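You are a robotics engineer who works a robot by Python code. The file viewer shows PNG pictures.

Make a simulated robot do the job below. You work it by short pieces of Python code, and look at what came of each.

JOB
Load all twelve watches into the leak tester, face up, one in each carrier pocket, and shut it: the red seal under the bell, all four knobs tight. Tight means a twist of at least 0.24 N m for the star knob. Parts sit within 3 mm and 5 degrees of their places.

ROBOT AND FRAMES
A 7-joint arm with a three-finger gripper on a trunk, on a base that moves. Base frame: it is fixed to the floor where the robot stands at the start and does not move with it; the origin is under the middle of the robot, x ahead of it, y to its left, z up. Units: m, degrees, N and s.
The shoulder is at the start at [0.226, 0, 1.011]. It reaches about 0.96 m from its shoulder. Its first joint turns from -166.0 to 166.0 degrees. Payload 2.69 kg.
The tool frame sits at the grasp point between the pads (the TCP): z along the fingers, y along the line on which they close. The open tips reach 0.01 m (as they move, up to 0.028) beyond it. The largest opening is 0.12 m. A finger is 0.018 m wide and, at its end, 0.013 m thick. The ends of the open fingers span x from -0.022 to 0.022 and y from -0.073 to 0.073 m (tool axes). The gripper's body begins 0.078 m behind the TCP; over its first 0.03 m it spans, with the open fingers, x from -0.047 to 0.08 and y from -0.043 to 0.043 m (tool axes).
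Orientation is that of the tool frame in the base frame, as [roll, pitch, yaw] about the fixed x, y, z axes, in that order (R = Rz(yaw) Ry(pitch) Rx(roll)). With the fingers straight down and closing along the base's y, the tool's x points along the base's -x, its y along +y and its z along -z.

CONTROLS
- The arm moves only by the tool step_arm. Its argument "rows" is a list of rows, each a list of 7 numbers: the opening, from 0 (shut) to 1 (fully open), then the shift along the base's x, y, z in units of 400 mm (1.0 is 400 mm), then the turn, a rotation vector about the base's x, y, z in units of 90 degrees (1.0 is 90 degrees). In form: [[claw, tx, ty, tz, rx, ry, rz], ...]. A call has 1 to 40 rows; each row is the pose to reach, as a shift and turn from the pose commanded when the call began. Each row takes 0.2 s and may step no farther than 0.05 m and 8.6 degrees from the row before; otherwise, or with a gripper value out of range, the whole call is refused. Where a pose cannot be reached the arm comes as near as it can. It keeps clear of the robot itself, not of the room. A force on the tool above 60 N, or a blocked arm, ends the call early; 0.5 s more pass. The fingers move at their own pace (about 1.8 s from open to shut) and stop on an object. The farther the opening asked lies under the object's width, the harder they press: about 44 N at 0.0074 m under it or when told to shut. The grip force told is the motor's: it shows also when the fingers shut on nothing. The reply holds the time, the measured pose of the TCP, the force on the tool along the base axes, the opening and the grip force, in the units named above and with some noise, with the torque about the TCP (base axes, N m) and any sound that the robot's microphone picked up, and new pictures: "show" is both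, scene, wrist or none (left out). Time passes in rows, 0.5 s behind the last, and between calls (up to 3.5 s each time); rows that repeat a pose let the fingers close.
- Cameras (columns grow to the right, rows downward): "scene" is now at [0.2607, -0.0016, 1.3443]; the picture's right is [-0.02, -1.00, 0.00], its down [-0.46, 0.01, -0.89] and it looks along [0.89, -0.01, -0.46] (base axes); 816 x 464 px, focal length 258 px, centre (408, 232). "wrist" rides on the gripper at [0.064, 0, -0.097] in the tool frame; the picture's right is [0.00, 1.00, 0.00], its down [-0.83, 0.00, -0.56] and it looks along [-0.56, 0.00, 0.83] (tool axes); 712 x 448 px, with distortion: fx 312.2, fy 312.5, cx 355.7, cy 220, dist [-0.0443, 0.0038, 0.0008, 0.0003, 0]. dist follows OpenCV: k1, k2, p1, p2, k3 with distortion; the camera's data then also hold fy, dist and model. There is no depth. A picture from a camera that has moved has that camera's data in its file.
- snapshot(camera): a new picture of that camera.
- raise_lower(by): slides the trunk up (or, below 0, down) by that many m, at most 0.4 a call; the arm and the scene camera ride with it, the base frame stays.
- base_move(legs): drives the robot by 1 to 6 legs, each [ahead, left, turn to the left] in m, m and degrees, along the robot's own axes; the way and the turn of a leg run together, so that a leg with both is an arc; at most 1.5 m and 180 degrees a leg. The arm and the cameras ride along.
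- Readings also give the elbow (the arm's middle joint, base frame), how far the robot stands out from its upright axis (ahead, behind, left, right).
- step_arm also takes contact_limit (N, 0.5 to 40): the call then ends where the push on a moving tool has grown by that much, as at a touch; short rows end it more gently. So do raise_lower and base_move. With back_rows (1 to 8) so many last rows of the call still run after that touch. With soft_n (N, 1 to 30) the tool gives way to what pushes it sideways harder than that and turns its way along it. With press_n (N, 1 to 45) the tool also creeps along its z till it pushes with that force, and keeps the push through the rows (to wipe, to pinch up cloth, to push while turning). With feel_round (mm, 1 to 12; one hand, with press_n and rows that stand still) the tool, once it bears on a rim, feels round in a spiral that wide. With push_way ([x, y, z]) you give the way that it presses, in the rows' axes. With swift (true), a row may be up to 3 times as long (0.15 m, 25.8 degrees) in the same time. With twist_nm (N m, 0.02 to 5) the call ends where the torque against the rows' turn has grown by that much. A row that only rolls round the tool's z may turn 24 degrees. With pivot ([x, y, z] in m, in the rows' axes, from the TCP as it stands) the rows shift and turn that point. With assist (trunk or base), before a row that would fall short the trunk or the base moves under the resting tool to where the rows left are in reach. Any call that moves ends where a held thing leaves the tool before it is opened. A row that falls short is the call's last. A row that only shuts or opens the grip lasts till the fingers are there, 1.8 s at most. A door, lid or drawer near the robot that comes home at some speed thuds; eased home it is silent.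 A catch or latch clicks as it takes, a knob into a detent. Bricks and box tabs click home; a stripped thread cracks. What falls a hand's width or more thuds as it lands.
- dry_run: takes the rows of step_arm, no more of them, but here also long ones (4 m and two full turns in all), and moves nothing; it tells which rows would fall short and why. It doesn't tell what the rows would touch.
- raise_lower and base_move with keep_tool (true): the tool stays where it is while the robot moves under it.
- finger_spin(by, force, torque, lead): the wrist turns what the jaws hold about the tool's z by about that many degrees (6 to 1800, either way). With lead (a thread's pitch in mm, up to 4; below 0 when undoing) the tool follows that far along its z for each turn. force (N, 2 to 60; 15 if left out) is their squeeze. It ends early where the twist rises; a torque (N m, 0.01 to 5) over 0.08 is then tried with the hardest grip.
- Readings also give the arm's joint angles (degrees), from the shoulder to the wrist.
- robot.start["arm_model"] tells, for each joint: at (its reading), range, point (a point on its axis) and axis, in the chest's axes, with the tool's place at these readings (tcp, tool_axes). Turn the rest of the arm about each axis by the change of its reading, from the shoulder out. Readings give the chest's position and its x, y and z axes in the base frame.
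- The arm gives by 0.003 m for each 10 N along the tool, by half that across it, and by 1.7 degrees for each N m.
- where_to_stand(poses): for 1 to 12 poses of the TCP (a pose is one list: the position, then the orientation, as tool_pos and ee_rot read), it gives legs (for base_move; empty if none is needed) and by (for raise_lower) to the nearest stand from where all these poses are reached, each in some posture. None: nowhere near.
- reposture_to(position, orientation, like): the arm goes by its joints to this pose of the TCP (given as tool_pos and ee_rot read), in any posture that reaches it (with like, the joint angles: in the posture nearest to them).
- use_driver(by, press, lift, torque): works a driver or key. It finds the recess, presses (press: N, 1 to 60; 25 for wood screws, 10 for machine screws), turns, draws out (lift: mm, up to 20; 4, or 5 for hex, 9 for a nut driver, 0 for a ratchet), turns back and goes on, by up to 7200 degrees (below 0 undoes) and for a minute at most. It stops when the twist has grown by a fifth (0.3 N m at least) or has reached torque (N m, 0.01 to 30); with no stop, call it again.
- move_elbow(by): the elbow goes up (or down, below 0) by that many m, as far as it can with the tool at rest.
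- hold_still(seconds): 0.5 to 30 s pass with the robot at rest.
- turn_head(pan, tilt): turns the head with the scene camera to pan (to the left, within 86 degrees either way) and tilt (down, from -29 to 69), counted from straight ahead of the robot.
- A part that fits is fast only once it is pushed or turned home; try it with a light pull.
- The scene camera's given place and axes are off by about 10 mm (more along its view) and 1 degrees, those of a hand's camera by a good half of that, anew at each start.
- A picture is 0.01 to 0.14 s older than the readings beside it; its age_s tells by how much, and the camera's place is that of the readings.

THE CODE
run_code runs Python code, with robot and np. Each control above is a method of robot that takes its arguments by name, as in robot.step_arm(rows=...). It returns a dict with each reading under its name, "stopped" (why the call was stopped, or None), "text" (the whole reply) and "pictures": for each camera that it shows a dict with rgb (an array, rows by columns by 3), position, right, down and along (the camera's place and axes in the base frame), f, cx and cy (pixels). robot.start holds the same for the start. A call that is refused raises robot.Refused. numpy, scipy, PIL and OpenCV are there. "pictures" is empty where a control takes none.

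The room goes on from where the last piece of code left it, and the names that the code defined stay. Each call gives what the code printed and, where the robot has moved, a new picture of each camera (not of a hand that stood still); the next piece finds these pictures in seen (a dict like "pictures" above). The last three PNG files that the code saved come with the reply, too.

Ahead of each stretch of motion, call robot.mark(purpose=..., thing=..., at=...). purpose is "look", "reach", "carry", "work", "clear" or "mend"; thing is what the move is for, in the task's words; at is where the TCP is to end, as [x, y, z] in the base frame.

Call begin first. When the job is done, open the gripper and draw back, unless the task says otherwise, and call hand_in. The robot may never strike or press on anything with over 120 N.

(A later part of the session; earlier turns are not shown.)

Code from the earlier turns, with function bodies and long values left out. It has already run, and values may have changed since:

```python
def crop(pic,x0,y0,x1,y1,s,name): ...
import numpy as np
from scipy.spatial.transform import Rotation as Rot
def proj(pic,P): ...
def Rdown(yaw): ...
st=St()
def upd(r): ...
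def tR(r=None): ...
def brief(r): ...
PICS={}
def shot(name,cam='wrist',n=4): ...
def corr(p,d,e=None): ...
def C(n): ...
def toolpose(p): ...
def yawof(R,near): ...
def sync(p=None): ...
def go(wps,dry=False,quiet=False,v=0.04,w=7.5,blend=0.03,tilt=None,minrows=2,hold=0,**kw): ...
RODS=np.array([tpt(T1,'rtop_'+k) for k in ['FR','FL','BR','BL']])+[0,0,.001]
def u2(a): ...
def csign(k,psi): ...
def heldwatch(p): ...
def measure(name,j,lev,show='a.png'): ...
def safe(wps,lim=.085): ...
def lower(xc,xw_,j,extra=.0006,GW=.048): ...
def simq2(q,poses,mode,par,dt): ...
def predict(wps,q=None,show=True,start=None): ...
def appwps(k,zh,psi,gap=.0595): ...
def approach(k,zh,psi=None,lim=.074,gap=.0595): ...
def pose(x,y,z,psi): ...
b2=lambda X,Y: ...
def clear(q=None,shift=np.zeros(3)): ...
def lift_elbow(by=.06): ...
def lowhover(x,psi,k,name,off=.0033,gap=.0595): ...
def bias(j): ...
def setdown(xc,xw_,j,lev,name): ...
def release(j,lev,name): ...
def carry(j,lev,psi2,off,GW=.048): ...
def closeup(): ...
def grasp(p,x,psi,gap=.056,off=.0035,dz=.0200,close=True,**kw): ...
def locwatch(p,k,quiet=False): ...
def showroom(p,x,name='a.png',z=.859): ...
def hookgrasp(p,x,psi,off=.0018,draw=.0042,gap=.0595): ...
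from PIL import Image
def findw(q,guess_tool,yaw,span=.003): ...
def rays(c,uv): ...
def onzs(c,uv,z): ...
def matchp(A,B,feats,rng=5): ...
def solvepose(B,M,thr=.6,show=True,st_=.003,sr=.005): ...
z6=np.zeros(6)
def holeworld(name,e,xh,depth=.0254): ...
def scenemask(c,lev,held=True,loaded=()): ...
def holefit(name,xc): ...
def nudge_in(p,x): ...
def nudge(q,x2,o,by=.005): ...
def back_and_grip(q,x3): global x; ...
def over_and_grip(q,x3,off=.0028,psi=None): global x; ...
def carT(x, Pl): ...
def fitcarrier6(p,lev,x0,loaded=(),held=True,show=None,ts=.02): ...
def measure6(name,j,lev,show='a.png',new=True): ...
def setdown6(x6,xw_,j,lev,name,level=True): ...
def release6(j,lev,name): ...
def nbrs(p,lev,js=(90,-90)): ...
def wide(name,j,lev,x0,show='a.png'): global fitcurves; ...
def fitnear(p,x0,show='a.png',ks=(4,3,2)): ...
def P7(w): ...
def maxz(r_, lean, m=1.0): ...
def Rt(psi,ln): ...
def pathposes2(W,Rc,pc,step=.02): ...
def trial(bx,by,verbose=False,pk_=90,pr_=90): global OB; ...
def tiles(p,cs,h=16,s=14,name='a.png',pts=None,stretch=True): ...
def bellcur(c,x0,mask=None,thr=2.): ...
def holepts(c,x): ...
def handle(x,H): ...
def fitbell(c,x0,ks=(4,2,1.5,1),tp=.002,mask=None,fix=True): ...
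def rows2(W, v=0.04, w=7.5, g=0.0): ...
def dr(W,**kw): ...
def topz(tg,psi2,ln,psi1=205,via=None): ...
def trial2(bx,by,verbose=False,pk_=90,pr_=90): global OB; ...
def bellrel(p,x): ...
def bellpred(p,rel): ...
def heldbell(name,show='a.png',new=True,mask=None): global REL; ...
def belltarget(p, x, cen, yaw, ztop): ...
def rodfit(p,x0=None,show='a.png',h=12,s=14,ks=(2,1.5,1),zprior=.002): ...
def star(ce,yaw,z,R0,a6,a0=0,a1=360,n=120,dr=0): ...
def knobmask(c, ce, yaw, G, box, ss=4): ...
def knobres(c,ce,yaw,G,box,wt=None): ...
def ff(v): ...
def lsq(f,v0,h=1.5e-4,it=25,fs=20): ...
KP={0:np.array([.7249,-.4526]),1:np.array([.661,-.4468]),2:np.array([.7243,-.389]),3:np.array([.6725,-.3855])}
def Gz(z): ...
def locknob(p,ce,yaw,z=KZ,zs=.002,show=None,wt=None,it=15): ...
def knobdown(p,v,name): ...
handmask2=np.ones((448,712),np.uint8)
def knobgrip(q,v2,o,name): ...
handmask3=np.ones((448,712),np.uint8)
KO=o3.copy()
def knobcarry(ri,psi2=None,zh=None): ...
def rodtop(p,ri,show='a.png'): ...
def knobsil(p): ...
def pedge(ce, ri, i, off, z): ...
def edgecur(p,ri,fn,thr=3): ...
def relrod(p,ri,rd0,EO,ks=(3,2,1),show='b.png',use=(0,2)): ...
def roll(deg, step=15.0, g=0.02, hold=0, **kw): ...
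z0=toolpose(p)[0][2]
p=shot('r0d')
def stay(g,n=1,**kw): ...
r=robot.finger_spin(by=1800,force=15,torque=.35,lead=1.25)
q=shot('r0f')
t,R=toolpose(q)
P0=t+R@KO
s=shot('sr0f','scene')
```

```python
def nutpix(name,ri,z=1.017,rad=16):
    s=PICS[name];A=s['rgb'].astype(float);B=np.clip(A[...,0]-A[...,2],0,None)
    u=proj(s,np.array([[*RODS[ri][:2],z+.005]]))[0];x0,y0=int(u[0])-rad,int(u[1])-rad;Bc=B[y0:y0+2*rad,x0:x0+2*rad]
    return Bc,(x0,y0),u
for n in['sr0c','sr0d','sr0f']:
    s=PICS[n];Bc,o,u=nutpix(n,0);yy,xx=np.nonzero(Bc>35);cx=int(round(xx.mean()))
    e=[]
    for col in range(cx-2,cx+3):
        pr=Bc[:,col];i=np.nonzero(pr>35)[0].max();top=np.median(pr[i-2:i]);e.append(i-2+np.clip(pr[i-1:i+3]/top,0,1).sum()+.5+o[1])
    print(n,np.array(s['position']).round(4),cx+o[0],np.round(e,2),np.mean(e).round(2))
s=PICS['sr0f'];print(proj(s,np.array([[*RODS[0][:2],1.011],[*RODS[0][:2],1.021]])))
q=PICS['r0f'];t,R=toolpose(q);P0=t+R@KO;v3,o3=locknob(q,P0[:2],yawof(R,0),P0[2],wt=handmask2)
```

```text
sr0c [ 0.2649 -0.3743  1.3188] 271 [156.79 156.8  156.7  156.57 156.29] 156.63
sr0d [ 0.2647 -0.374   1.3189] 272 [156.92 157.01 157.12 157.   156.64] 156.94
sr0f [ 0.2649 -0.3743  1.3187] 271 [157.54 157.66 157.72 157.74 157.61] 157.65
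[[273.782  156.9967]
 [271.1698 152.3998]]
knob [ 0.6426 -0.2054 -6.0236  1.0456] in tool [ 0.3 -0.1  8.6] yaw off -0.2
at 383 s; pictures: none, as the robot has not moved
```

```python
def rollrows(deg,step,g,dz=0.,dxy=(0,0),level=False,ease=True):
    # clockwise (seen from above) by deg from the commanded pose
    n=int(np.ceil(abs(deg)/step));u=np.arange(1,n+1)/n
    if ease:
        w=np.ones(n+1);w[0]=w[-1]=.5;u=np.cumsum(w)/w.sum()
    R0=st.cR;t0=Rot.from_matrix(Rdown(st.cyaw).T@R0).as_rotvec();rows=[]
    for ui in u:
        Ri=Rdown(st.cyaw-deg*ui)@Rot.from_rotvec(Rot.from_rotvec([0,0,-np.radians(deg*ui)]).as_matrix()@t0*(1-ui*level)).as_matrix()
        rows.append([g/.12,dxy[0]*ui/.4,dxy[1]*ui/.4,dz*ui/.4,*(Rot.from_matrix(Ri@R0.T).as_rotvec(degrees=True)/90)])
    return [[float(a_) for a_ in r_] for r_ in rows]
st.yaw=st.cyaw=yawof(st.cR,0.)
for deg in(-180,-240,-300):
    try: print(deg,robot.dry_run(rows=rollrows(deg,23.5,.043))['text'])
    except Exception as e: print(deg,e)
```

```text
-180 would fall short: row 9 (row 9: joint 6, 7 at its end (1 is at the shoulder); short by 0.001 m and 155.0 degrees; another posture of the arm reaches the last pose; with assist the robot looks for a place from which the rows are in reach)
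-240 would fall short: row 9, 10, 11, 12 (row 9: joint 6, 7 at its end (1 is at the shoulder); short by 0.001 m and 149.0 degrees; another posture of the arm reaches the last pose; with assist the robot looks for a place from which the rows are in reach)
-300 would fall short: row 9, 10, 11, 12, 13, 14 (row 9: joint 6, 7 at its end (1 is at the shoulder); short by 0.002 m and 138.0 degrees; another posture of the arm reaches the last pose; with assist the robot looks for a place from which the rows are in reach)
at 383 s; pictures: scene, wrist
```

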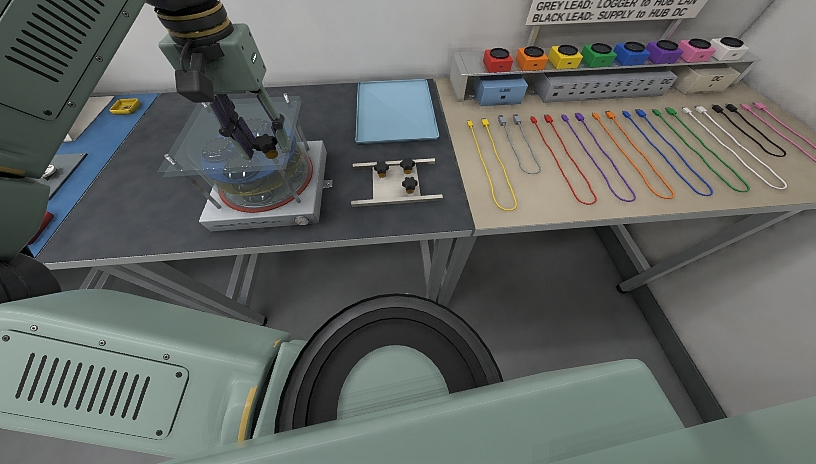

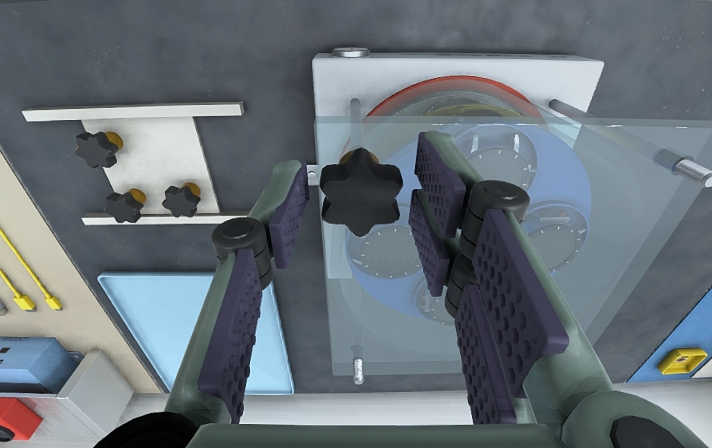

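```python
_rollrows=rollrows
def rollrows(*a_,**kw):
    rows=_rollrows(*a_,**kw);prev=np.zeros(3)
    for r_ in rows:
        v_=np.array(r_[4:])*90;n=np.linalg.norm(v_)
        if n>1e-6: v_=min([v_,v_-360*v_/n],key=lambda w:np.linalg.norm(w-prev))
        prev=v_;r_[4:]=[float(x_) for x_ in v_/90]
    return rows
for deg in(-180,-240,-300):
  for lv in(False,True):
    try: print(deg,lv,robot.dry_run(rows=rollrows(deg,23.5,.043,level=lv))['text'])
    except Exception as e: print(deg,e)
print(st.cR[:,2])
```

```text
-180 False every row is in reach
-180 True every row is in reach
-240 False every row is in reach
-240 True every row is in reach
-300 False every row is in reach
-300 True every row is in reach
[ 0.0055  0.0135 -0.9999]
at 383 s; pictures: scene, wrist
```

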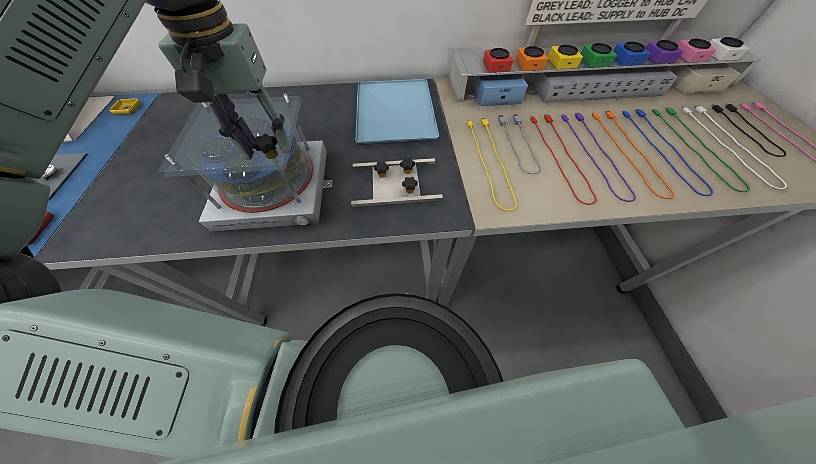

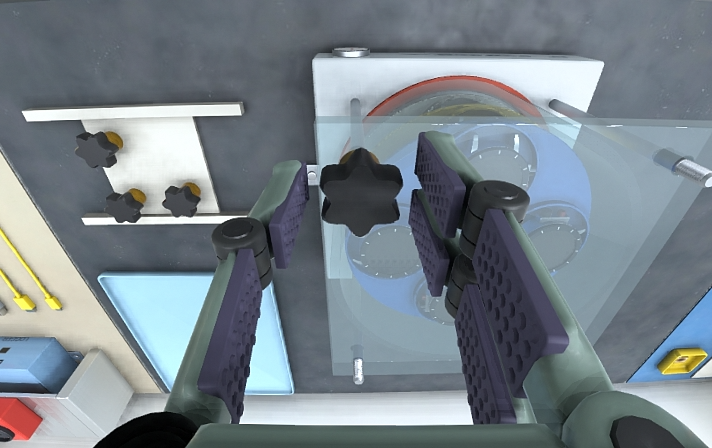

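```python
def dorows(rows,deg,g,quiet=False,**kw):
    t=robot.dry_run(rows=rows)['text'];assert 'every row' in t,t
    y0=st.cyaw;r=robot.step_arm(rows=rows,**kw);st.g=g;q0=st.r['joint angles'][6];upd(r)
    st.yaw=yawof(tR(r),y0-(r['joint angles'][6]-q0));sync()
    if not quiet: brief(r)
    return r
def knobnow(name,show=None,z=None):
    q=shot(name);t,R=toolpose(q);P0=t+R@np.array([.0003,0,KO[2] if z is None else z])
    return (q,)+locknob(q,P0[:2],yawof(R,0),P0[2],wt=handmask2,show=show)
r=dorows(rollrows(-300,23.5,.0457,level=True),-300,.0457)
q,v3,o3=knobnow('r0g','a.png',.009);print(toolpose(q)[1][:,2])
```

```text
t 386.0 pos [0.6429, -0.2054, 1.0542] rot [-179.9, -0.1, 114.4] yaw 294.4 F [-0.8, 0.0, 0.3] T [0.01, 0.0, 0.02] gap 0.0457 gf 0.1 
  q [-81.9, 113.8, 67.3, 106.2, 60.0, 103.2, -146.8] elbow [0.335, -0.0447, 1.1918] stopped None
  extra {"joints allow a turn about the tool's z of": [320.0, 0.0]}
knob [  0.644   -0.2041 -66.1201   1.0481] in tool [-0.1  0.4  7.7] yaw off -0.5
[-0.0001 -0.0008 -1.    ]
at 386 s; pictures: scene, wrist, a.png
```

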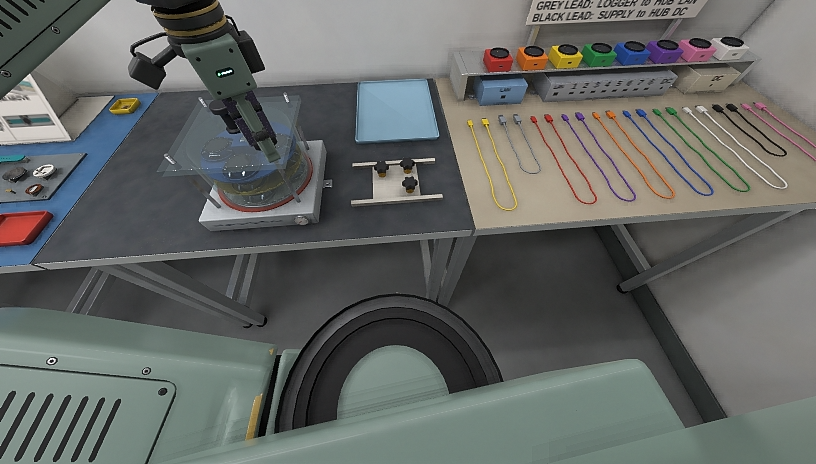

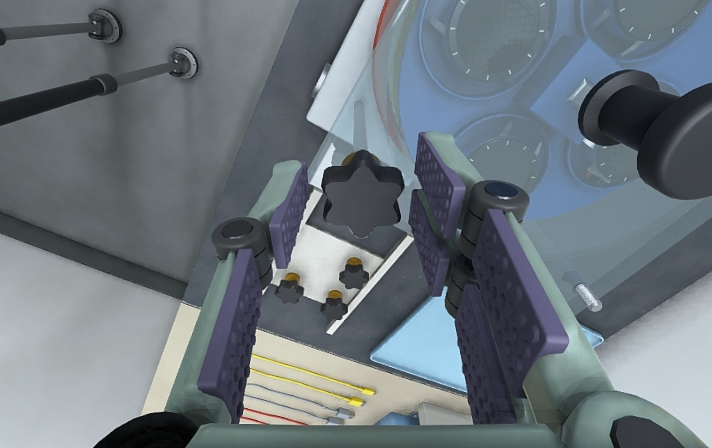

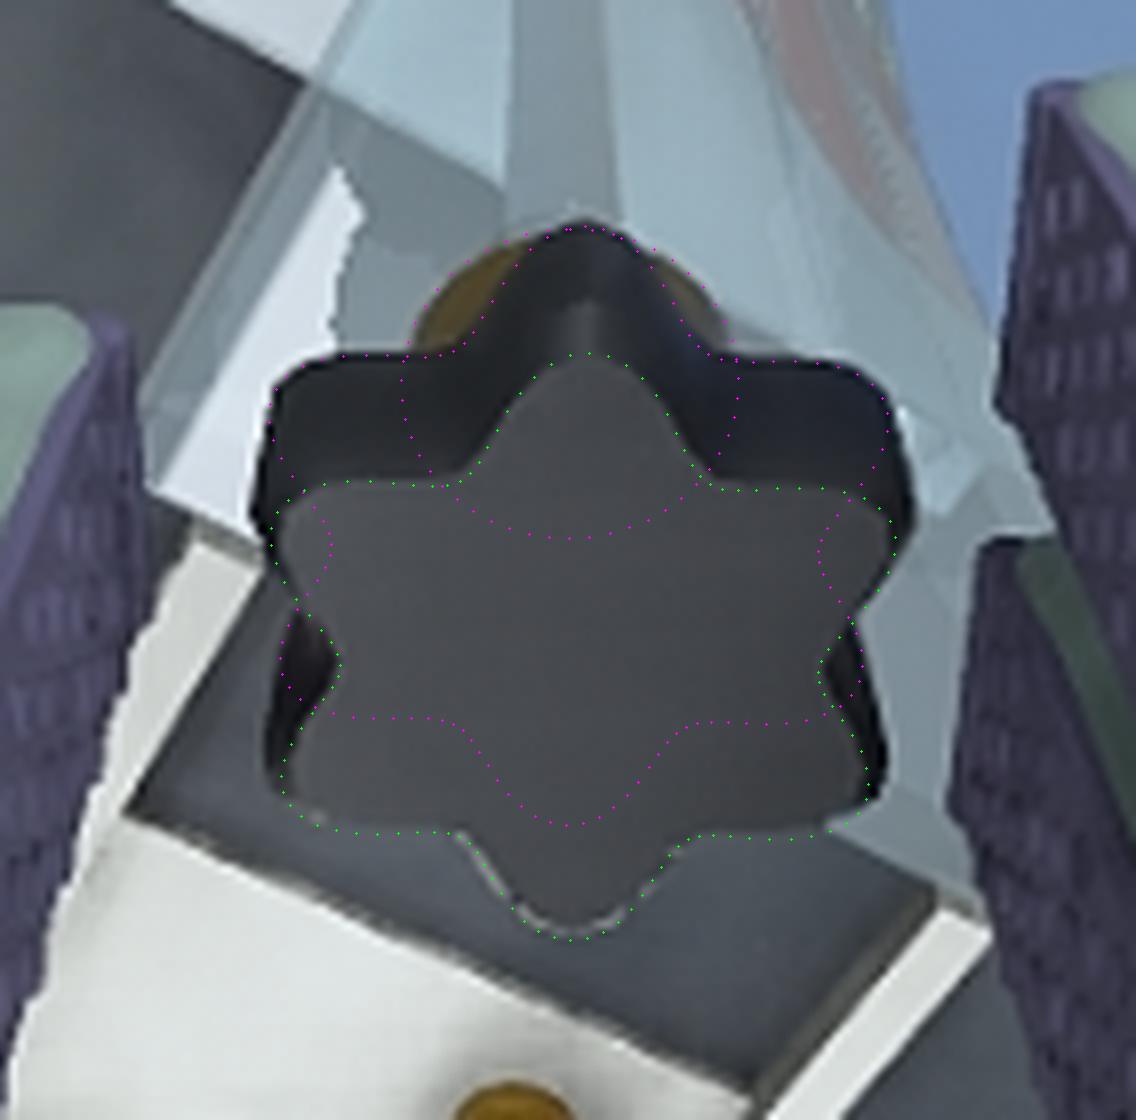

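```python
PITCH=.00125
def stroke(deg,step=20.,g=.0275,tw=.15,name='st',reopen=True):
    r=stay(g);print('grip',r['finger_gap'],r['grasp_force'],r['force'])
    y0=st.cyaw;r=dorows(rollrows(deg,step,g,dz=-PITCH*deg/360),deg,g,twist_nm=tw);print('turned %.0f'%(y0-st.cyaw));return r
def nutz(name,ri):
    s=shot(name,'scene',n=6);Bc,o,u=nutpix(name,ri);yy,xx=np.nonzero(Bc>35);cx=int(round(xx.mean()));e=[]
    for col in range(cx-2,cx+3):
        pr=Bc[:,col];i=np.nonzero(pr>35)[0].max();top=np.median(pr[i-2:i]);e.append(i-2+np.clip(pr[i-1:i+3]/top,0,1).sum()+.5+o[1])
    print('nut edge row',np.round(e,2),np.mean(e).round(2))
r=stroke(300);nutz('sr0h',0)
```

```text
grip 0.0313 16.8 [0.2, -0.5, -0.2]
t 390.7 pos [0.6438, -0.2043, 1.054] rot [-179.9, -0.1, 174.3] yaw -5.7 F [-2.4, 0.1, 1.1] T [0.0, 0.02, 0.0] gap 0.0313 gf 16.3 
  q [-78.7, 106.8, 63.1, 106.5, 64.7, 109.5, 149.7] elbow [0.3555, -0.033, 1.1565] stopped None
  extra {"joints allow a turn about the tool's z of": [20.0, -40.0]}
turned 300
nut edge row [158.66 158.72 158.75 158.67 158.48] 158.66
at 391 s; pictures: scene, wrist
```

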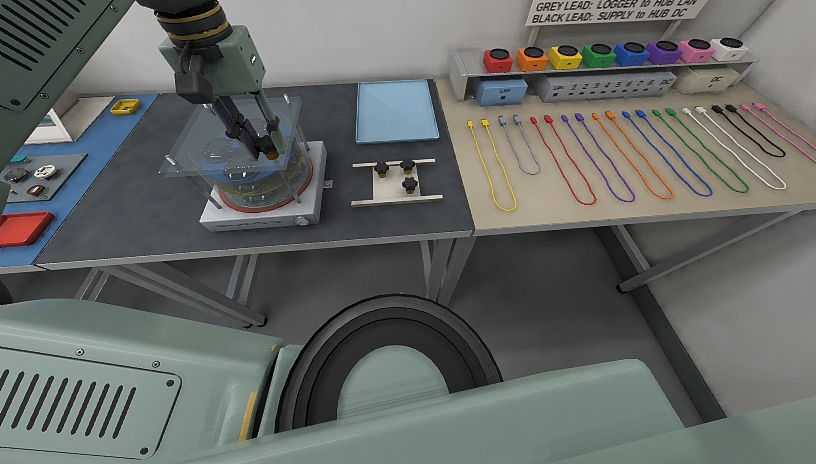

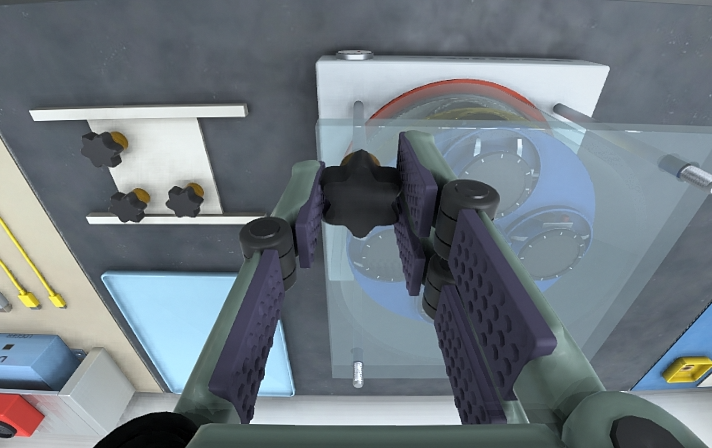

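```python
q=shot('r0h');A=C('r0f');B=C('r0h')
ft=[(316,58,.889,9,9),(600,64,.889,9,9),(455,80,.8917,30,7),(350,52,.875,20,7),(27,115,.86,10,9),(238,108,.86,10,10),(86,219,.86,9,9),(103,277,.862,10,10),(290,390,.862,10,10),(358,372,1.02,8,14),(690,168,1.02,14,12),(330,372,1.011,8,8),(322,122,1.005,9,9),(630,124,1.005,20,7),(554,104,.889,10,8),(386,250,.98,20,20),(555,230,.98,14,20)]
e=solvepose(B,matchp(A,B,ft,rng=6),thr=.7);B2=corr(B,z6,e)
M=matchp(A,B2,[(360,155,1.0456-.012,18,8),(360,228,1.0456,20,10),(345,166,1.0456-.012,12,6),(378,166,1.0456-.012,10,6)],rng=5)
for m in M: print(m[4],round(m[3],3),m[5].round(2),'px per mm down',(proj(B2,m[0]-[0,0,.001])-proj(B2,m[0]))[0].round(2))
```

```text
(316, 58) ncc 0.99 [2.93 3.4 ] [-0.06  0.  ]
(600, 64) ncc 1.00 [1.98 4.78] [ 0.   -0.03]
(455, 80) ncc 0.98 [1.78 3.99] [0.1  0.01]
(350, 52) ncc 0.98 [2.72 3.45] [ 0.   -0.01]
(27, 115) ncc 1.00 [3.13 1.11] [-0.03 -0.06]
(238, 108) ncc 1.00 [2.51 2.08] [0.01 0.18]
(86, 219) ncc 1.00 [2.05 0.64] [ 0.02 -0.04]
(103, 277) ncc 0.99 [1.55 0.37] [ 0.03 -0.08]
(290, 390) ncc 0.98 [0.27 0.47] [-0.1   0.05]
(358, 372) ncc 0.99 [1.02 2.37] [0.07 0.05]
(690, 168) ncc 0.99 [1.45 7.12] [-0.08  0.01]
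(330, 372) ncc 0.99 [1.06 1.88] [0.03 0.17]
(322, 122) ncc 0.97 [5.68 5.59] [-2.    0.04]
(554, 104) ncc 0.99 [1.79 4.23] [ 0.01 -0.02]
(555, 230) ncc 0.97 [1.06 4.61] [ 0.08 -0.15]
dpos mm [-2.61 -1.   -0.6 ] drot deg [-0.21 -0.    0.23] sd [0.11 0.15 0.09]
(360, 155) 0.987 [ 0.27 -1.05] px per mm down [-0.03 -0.99]
(360, 228) 0.978 [ 0.28 -1.6 ] px per mm down [-0.02 -1.44]
(345, 166) 0.995 [ 0.91 -0.99] px per mm down [ 0.07 -1.05]
(378, 166) 0.992 [ 0.2  -1.02] px per mm down [-0.15 -1.05]
at 391 s; pictures: none, as the robot has not moved
```

```python
def back(deg=300,g=.042,name='bk'):
    rows=[[g/.12,0,0,0,0,0,0]]+rollrows(-deg,23.5,g,level=True)
    r=dorows(rows,-deg,g,quiet=True)
    q,v3,o3=knobnow(name,None,.009);print(r['joint angles'],r['force'])
    if np.hypot(o3[0],o3[1])>.0012 or abs(o3[2]-.0095)>.003:
        a=st.cp+st.cR@np.array([o3[0]*.8,o3[1]*.8,(o3[2]-.0095)*.6]);go([[*a,st.cyaw,g]],v=.003,quiet=True);print('recentred')
    return o3
back();r=stroke(300,step=13,tw=.12);TOT=1230;nutz('sr0i',0)
```

```text
knob [  0.6435  -0.2053 -66.3266   1.0457] in tool [0.1 0.5 8.4] yaw off -0.8
[-82.0, 113.5, 67.1, 106.4, 60.1, 103.1, -147.0] [0.7, 0.2, -0.1]
grip 0.0313 13.8 [1.4, 0.4, 0.4]
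t 400.5 pos [0.6449, -0.2044, 1.0534] rot [-179.6, 0.0, 174.0] yaw -6.0 F [0.2, -0.2, 0.7] T [-0.01, -0.03, 0.02] gap 0.0313 gf 13.1 
  q [-78.5, 106.4, 62.8, 106.4, 64.9, 109.7, 149.7] elbow [0.3566, -0.0296, 1.1537] stopped None
  extra {"joints allow a turn about the tool's z of": [20.0, -40.0]}
turned 300
nut edge row [158.68 158.76 158.83 158.71 158.5 ] 158.7
at 400 s; pictures: scene, wrist
```

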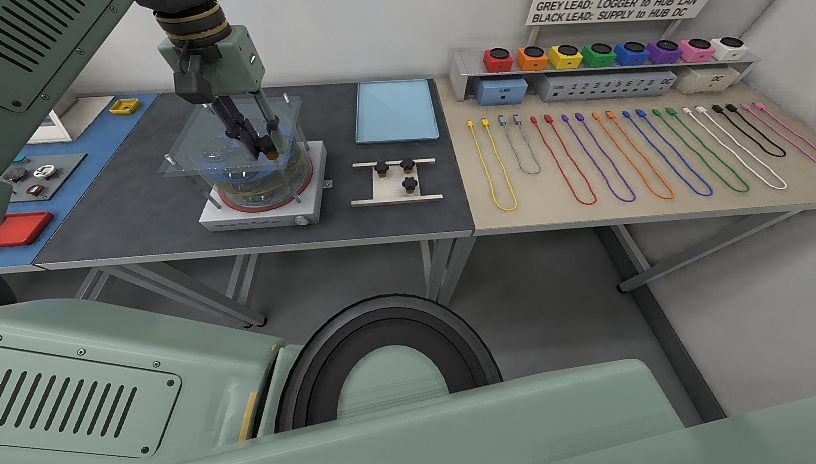

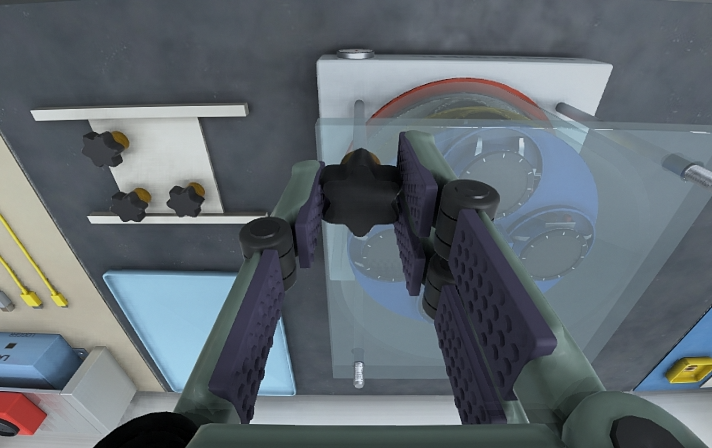

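```python
def sank(name,ref='r0f',zk=1.0456):
    q=shot(name);A=C(ref);B=C(name);e=solvepose(B,matchp(A,B,ft,rng=7),thr=.7,show=False);B2=corr(B,z6,e)
    M=matchp(A,B2,[(360,155,zk-.012,18,8),(360,228,zk,20,10),(378,166,zk-.012,10,6)],rng=7)
    print('sank mm',[round(m[5][1]/(proj(B2,m[0]-[0,0,.001])-proj(B2,m[0]))[0][1],2) for m in M])
sank('r0i')
back();r=stroke(300,step=9,tw=.12);nutz('sr0j',0)
```

```text
dpos mm [-0.02 -0.73 -1.02] drot deg [-0.14  0.13  0.06] sd [0.1  0.14 0.1 ]
sank mm [np.float64(1.66), np.float64(1.93), np.float64(1.84)]
knob [  0.6436  -0.2048 -66.3936   1.0449] in tool [0.7 0.  8.3] yaw off -0.9
[-81.9, 113.5, 67.4, 106.4, 60.2, 102.9, -147.0] [0.7, 0.0, 0.3]
grip 0.031 12.9 [0.7, 0.2, 0.5]
t 410.7 pos [0.6451, -0.2042, 1.0529] rot [-179.9, -0.4, -107.5] yaw 72.5 F [0.7, 0.1, 0.6] T [0.03, -0.01, 0.05] gap 0.031 gf 13.0 
  q [-79.9, 109.0, 64.8, 106.5, 63.1, 107.0, 72.8] elbow [0.3494, -0.0382, 1.1669] stopped stopped in row 27: the torque grew by the amount asked; the commanded pose is now the measured one
  extra {"joints allow a turn about the tool's z of": [100.0, -30.0], 'stopped in row 27': 'the torque grew by the amount asked; the commanded pose is now the measured one'}
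turned 222
code202:6: RuntimeWarning: Mean of empty slice.
  s=shot(name,'scene',n=6);Bc,o,u=nutpix(name,ri);yy,xx=np.nonzero(Bc>35);cx=int(round(xx.mean()));e=[]
numpy/_core/_methods.py:144: RuntimeWarning: invalid value encountered in scalar divide
  ret = ret.dtype.type(ret / rcount)
Traceback (most recent call last):
  File "code205", line 6, in <module>
    back();r=stroke(300,step=9,tw=.12);nutz('sr0j',0)
                                       ~~~~^^^^^^^^^^
  File "code202", line 6, in nutz
    s=shot(name,'scene',n=6);Bc,o,u=nutpix(name,ri);yy,xx=np.nonzero(Bc>35);cx=int(round(xx.mean()));e=[]
                                                                                   ~~~~~^^^^^^^^^^^
ValueError: cannot convert float NaN to integer
at 411 s; pictures: scene, wrist
```

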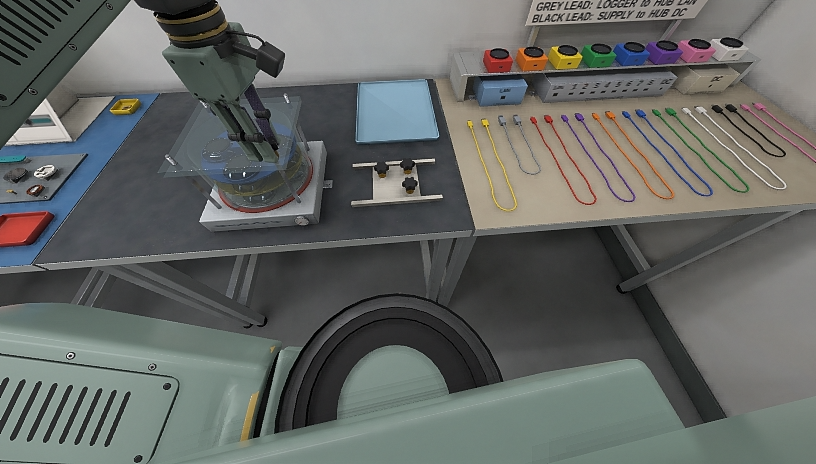

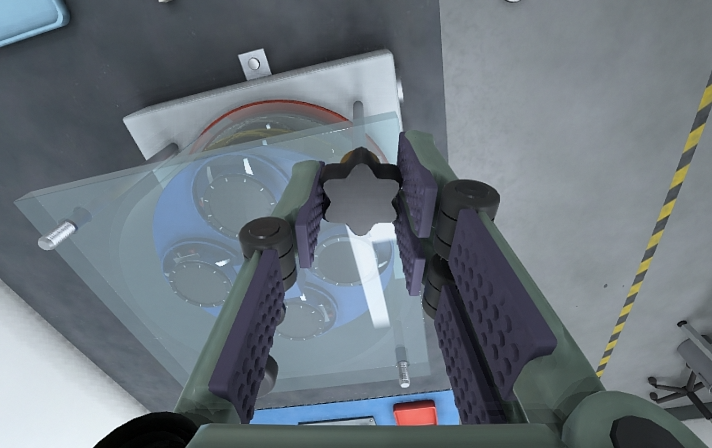

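```python
def tighten(tw=.33,deg=60,step=2.):
    if st.g>.021: r=stay(.02,2);print('grip',r['finger_gap'],r['grasp_force'],r['force'],r['torque'])
    y0=st.cyaw;r=dorows(rollrows(deg,step,.02,dz=-PITCH*deg/360,ease=False),deg,.02,twist_nm=tw);print('turned %.1f'%(y0-st.cyaw));return r
p0=shot('r0k');s0=shot('sr0k','scene',n=6)
r=tighten(.33)
q=shot('r0l');s=shot('sr0l','scene',n=6)
t,R=toolpose(q);P0=t+R@np.array([0,0,.0085]);locknob(q,P0[:2],yawof(R,0),P0[2],wt=handmask3,show='a.png')
D=np.abs(s['rgb'].astype(float)-s0['rgb'].astype(float)).mean(2)[70:240,140:340];Image.fromarray(np.clip(D*6,0,255).astype(np.uint8)).resize((1200,1020),Image.NEAREST).save('b.png')
```

```text
grip 0.031 41.5 [0.0, 0.2, 0.1] [-0.01, -0.02, 0.01]
t 416.8 pos [0.6442, -0.2049, 1.0525] rot [-180.0, -0.4, -125.6] yaw 54.4 F [1.1, -1.7, 0.6] T [0.39, 0.04, -0.11] gap 0.0313 gf 41.1 
  q [-79.8, 108.9, 64.8, 106.5, 63.2, 107.1, 90.8] elbow [0.3461, -0.0365, 1.166] stopped stopped in row 11: the torque grew by the amount asked; the commanded pose is now the measured one
  extra {"joints allow a turn about the tool's z of": [80.0, -30.0], 'stopped in row 11': 'the torque grew by the amount asked; the commanded pose is now the measured one'}
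turned 17.9
knob [ 0.6439 -0.2043 54.4746  1.0415] in tool [-0.2 -0.1 10.5] yaw off -0.0
at 417 s; pictures: scene, wrist, a.png, b.png
```

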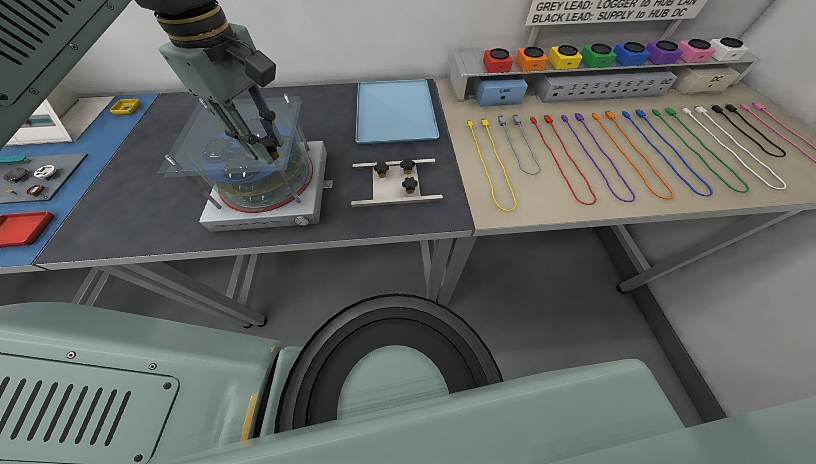

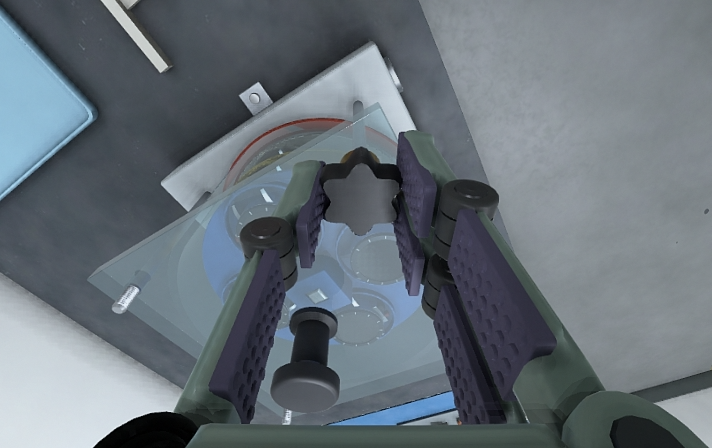

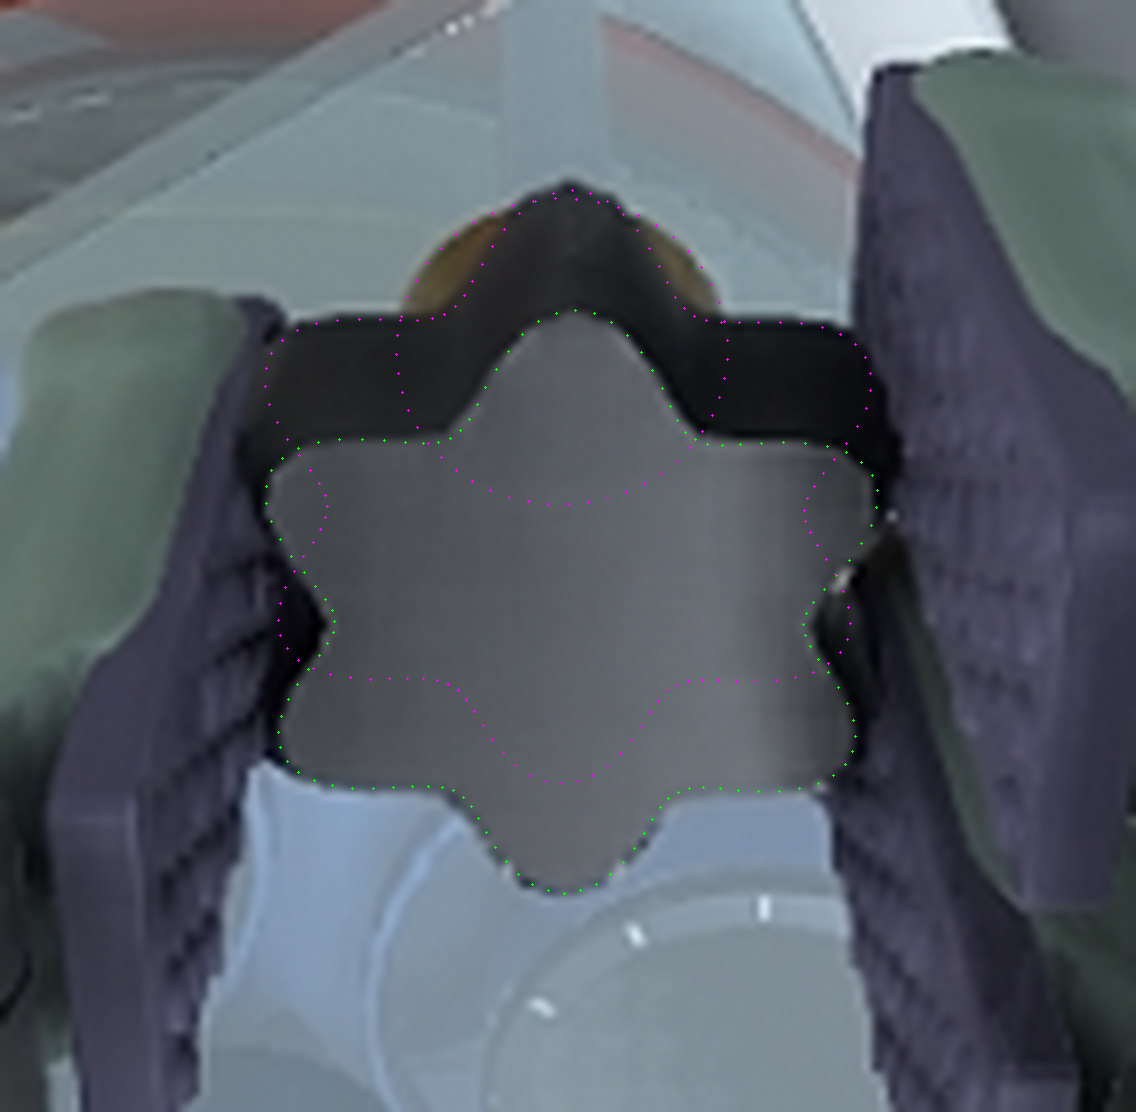

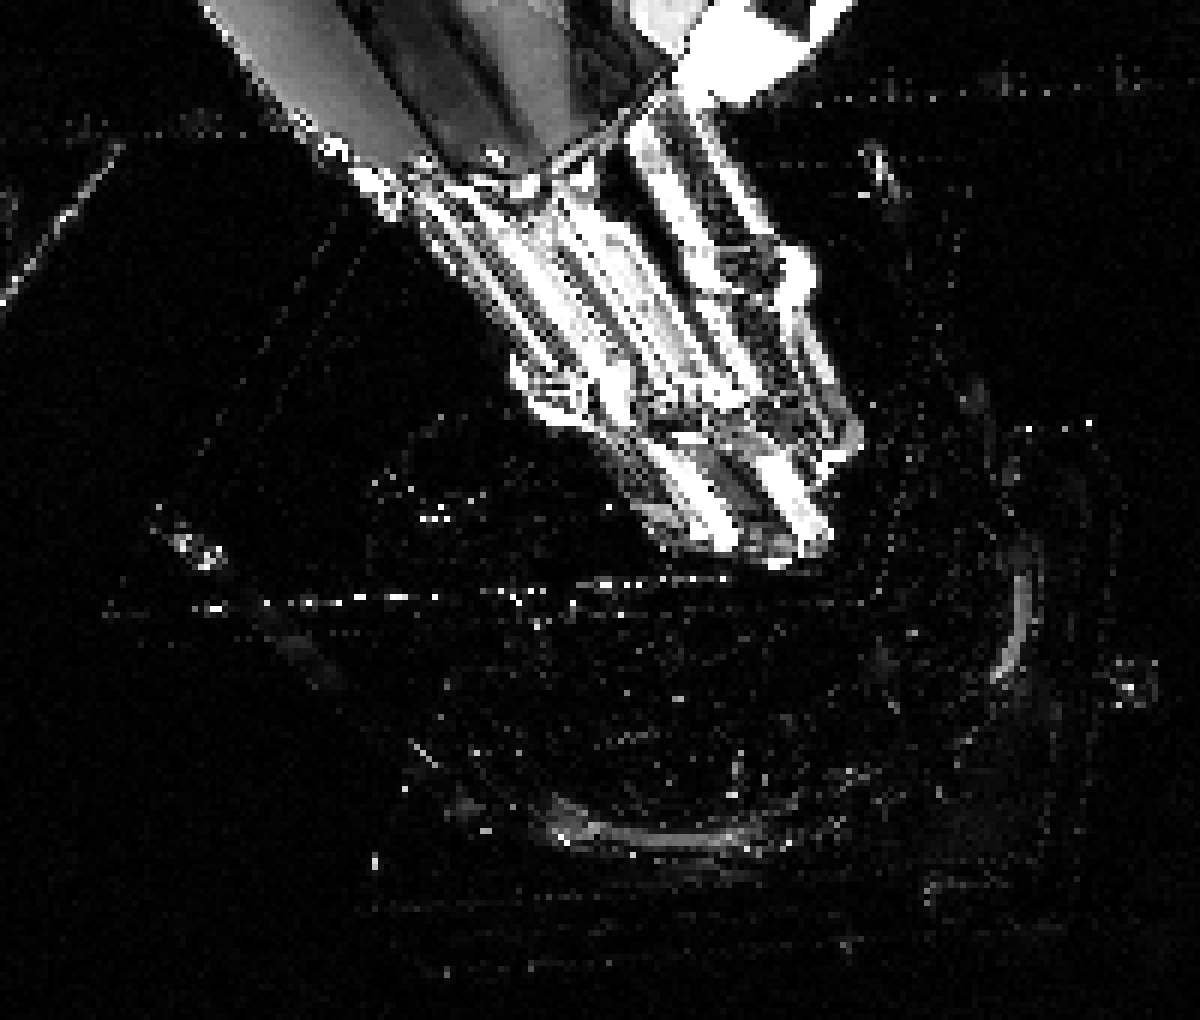

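```python
KP[2]=np.array([0.7232,-0.3892]);KP[0]=np.array([0.7240,-0.4520])
a=st.cp.copy();y0=st.cyaw
wps=[[a[0],a[1],a[2]+.035,y0,.042],[a[0]+.01,-.27,1.10,y0+45,.042],[.70,-.36,1.05,y0+115,.04],[*KP[2],.98,204.5,.04],[*KP[2],.935,204.5,.04]]
safe(wps,.08)
go(wps,dry=True)
```

```text
predicted clearance 0.111 end q [-52. 104.  80. 107.  74.  95. -82.]
24 rows; dry: every row is in reach
at 417 s; pictures: scene, wrist
```

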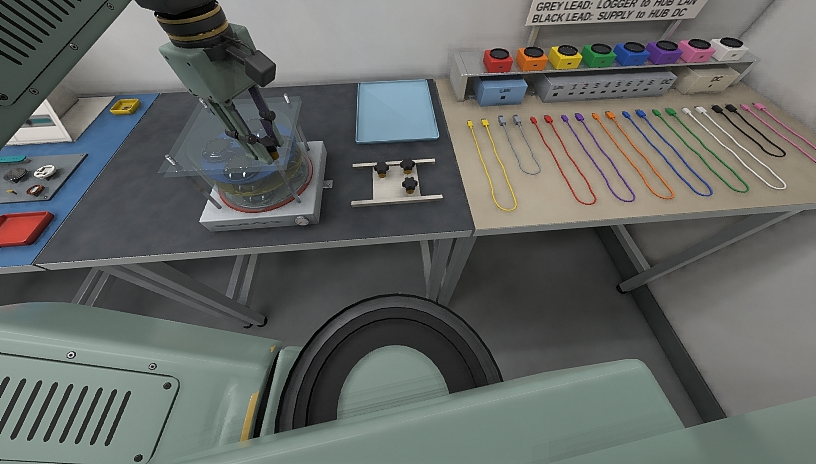

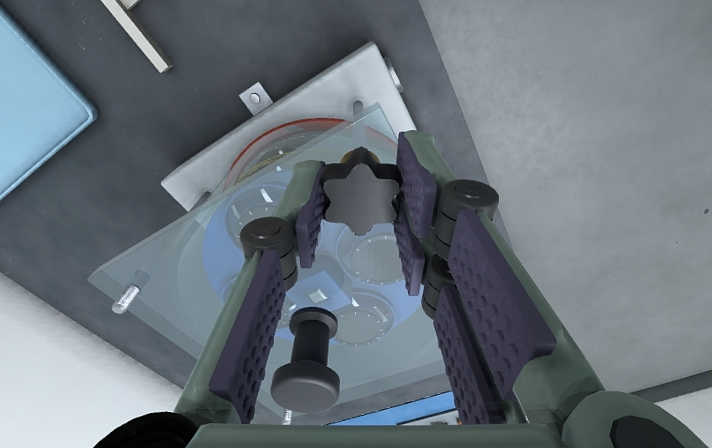

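```python
robot.mark(purpose='clear',thing='star knob',at=[a[0],a[1],a[2]+.035])
r=stay(.042);print(r['finger_gap'],r['force'])
robot.mark(purpose='reach',thing='star knob',at=[*KP[2],.894])
r=go(wps,blend=.02)
p=shot('k2h');v,o=locknob(p,KP[2],84.3,show='a.png')
```

```text
0.0416 [0.1, -0.1, -0.3]
t 422.6 pos [0.7249, -0.3894, 0.9354] rot [-179.9, -0.1, 24.7] yaw 204.7 F [-0.3, 0.3, 0.9] T [0.02, -0.01, 0.01] gap 0.0401 gf 0.1 
  q [-52.7, 110.2, 84.5, 107.0, 69.2, 89.2, -79.6] elbow [0.4917, -0.1138, 1.1618] stopped None
  extra {"joints allow a turn about the tool's z of": [250.0, -90.0]}
knob [ 0.723  -0.3894 84.8637  0.8836] in tool [-0.2  0.8 52.3] yaw off 0.1
at 423 s; pictures: scene, wrist, a.png
```

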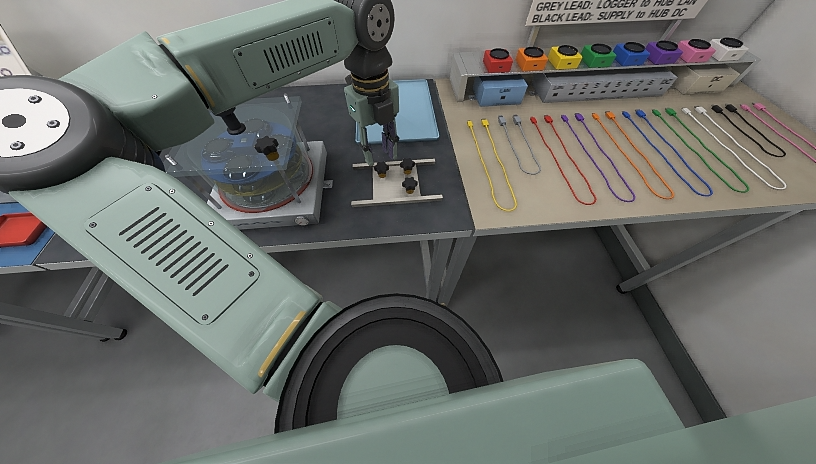

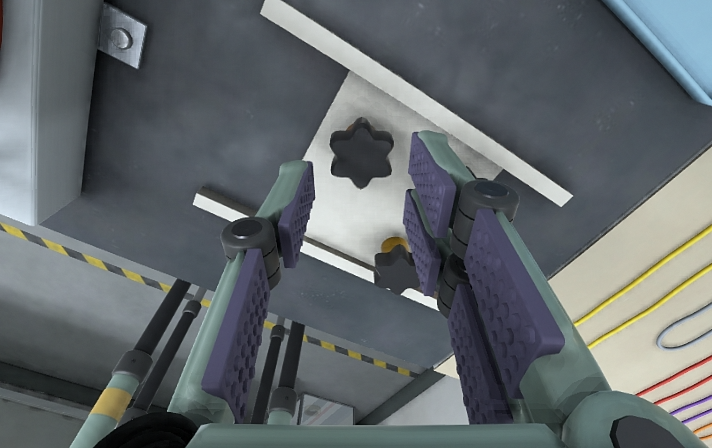

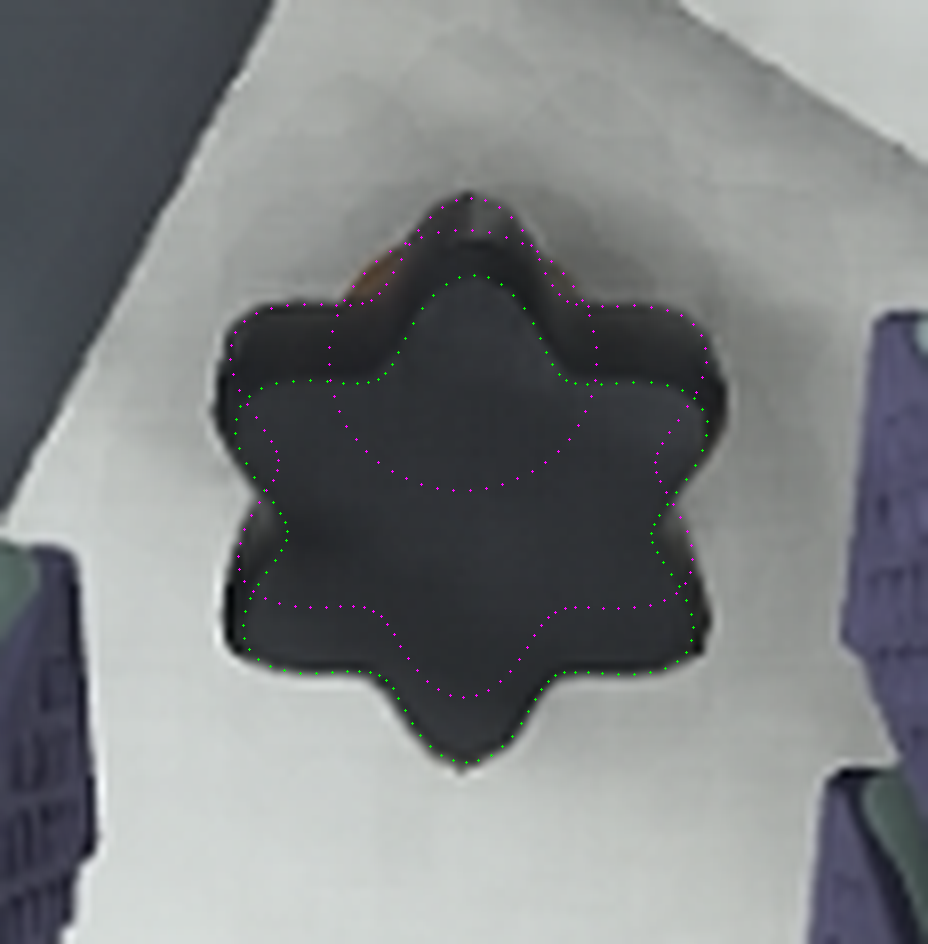

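```python
q,v2,o=knobdown(p,v,'k2d')
```

```text
knob [ 0.7245 -0.3887 84.5871  0.8856] in tool [ 1.6 -0.2  8.4] yaw off -0.0
[0.1, -0.9, 0.1] [0.215 0.104]
at 424 s; pictures: scene, wrist, a.png
```

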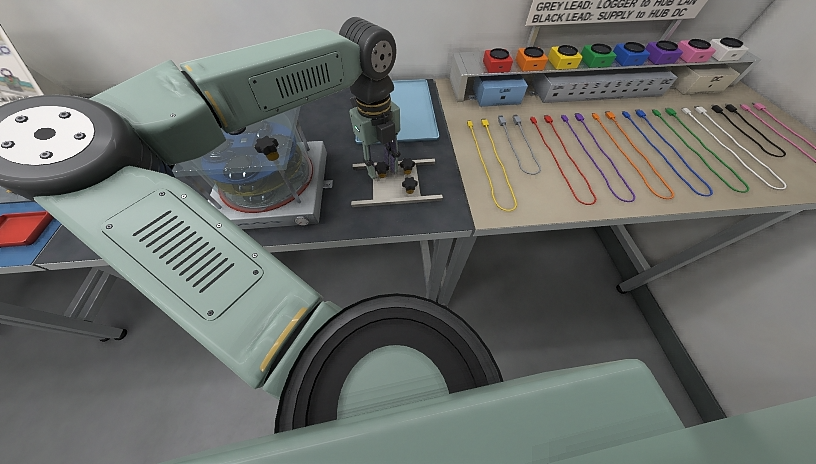

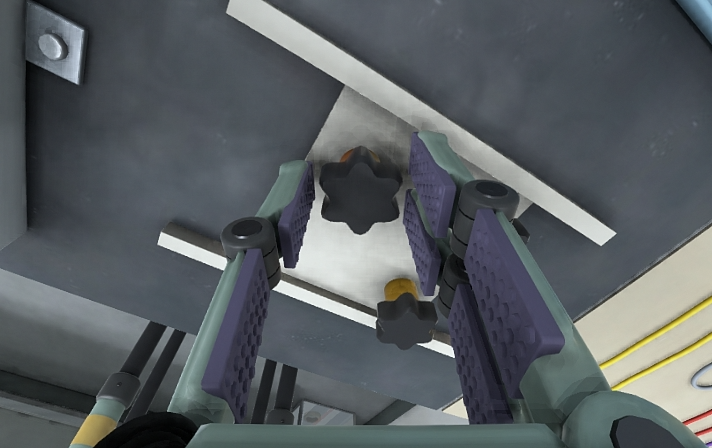

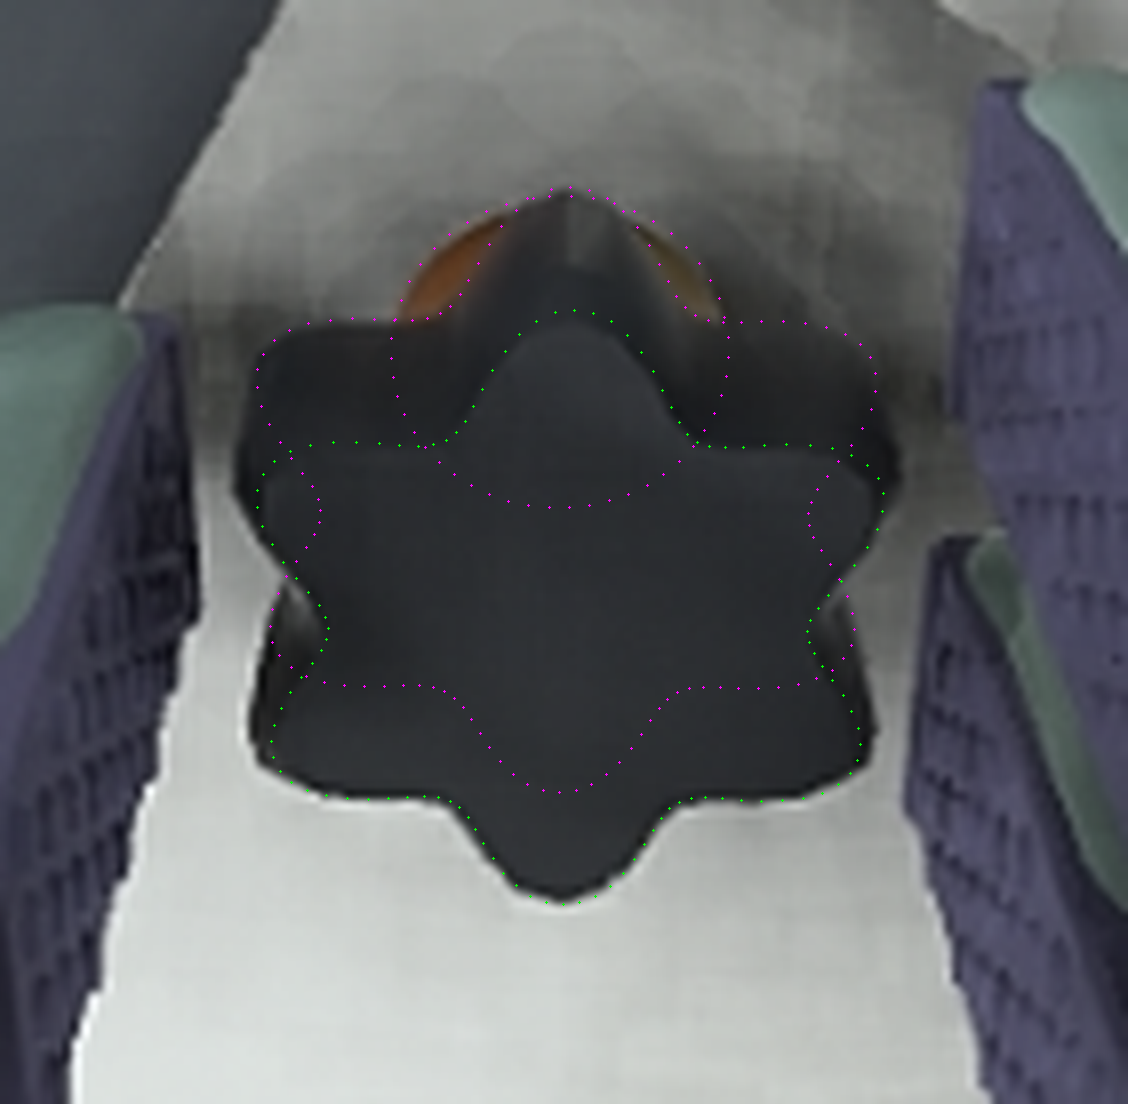

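```python
q,v3,o3=knobgrip(q,v2,o,'k2g');KO=o3.copy();NB=KO[2]+.0313;print(KO,NB)
def carrywps(ri,psi2):
    rd=RODS[ri];a=st.cp.copy();y0=st.cyaw;tg=np.array(rd[:2])-(Rdown(psi2)@KO)[:2];zh=1.0277+NB+.030
    zc=1.103 if ri in(0,2) else 1.122
    return [[a[0],a[1],a[2]+.06,y0,.02],[a[0]*.7+tg[0]*.3,-.33,1.07,y0*.6+psi2*.4,.02],[a[0]*.3+tg[0]*.7,-.28,zc,y0*.3+psi2*.7,.02],[*tg,zc,psi2,.02],[*tg,zh,psi2,.02]]
wps=carrywps(3,294.);print(np.array(wps));res=predict(wps,show=False);print(res[-1][0].round(0),np.min([c for _,c in res]));go(wps,dry=True,blend=.02)
```

```text
gap 0.0308 40.4 [0.3, 0.9, -0.9]
knob [ 0.7245 -0.3883 84.157   0.8861] in tool [0.2 0.1 7.8] yaw off -0.7
[0.0002 0.0001 0.0078] 0.03911190937770094
[[  0.7243  -0.3888   0.9541 204.6855   0.02  ]
 [  0.7538  -0.33     1.07   240.4113   0.02  ]
 [  0.7932  -0.28     1.122  267.2056   0.02  ]
 [  0.8228  -0.0564   1.122  294.       0.02  ]
 [  0.8228  -0.0564   1.0968 294.       0.02  ]]
[ -48.  121.  104.   36.   60.  107. -103.] 0.111
18 rows; dry: every row is in reach
at 426 s; pictures: scene, wrist, a.png
```

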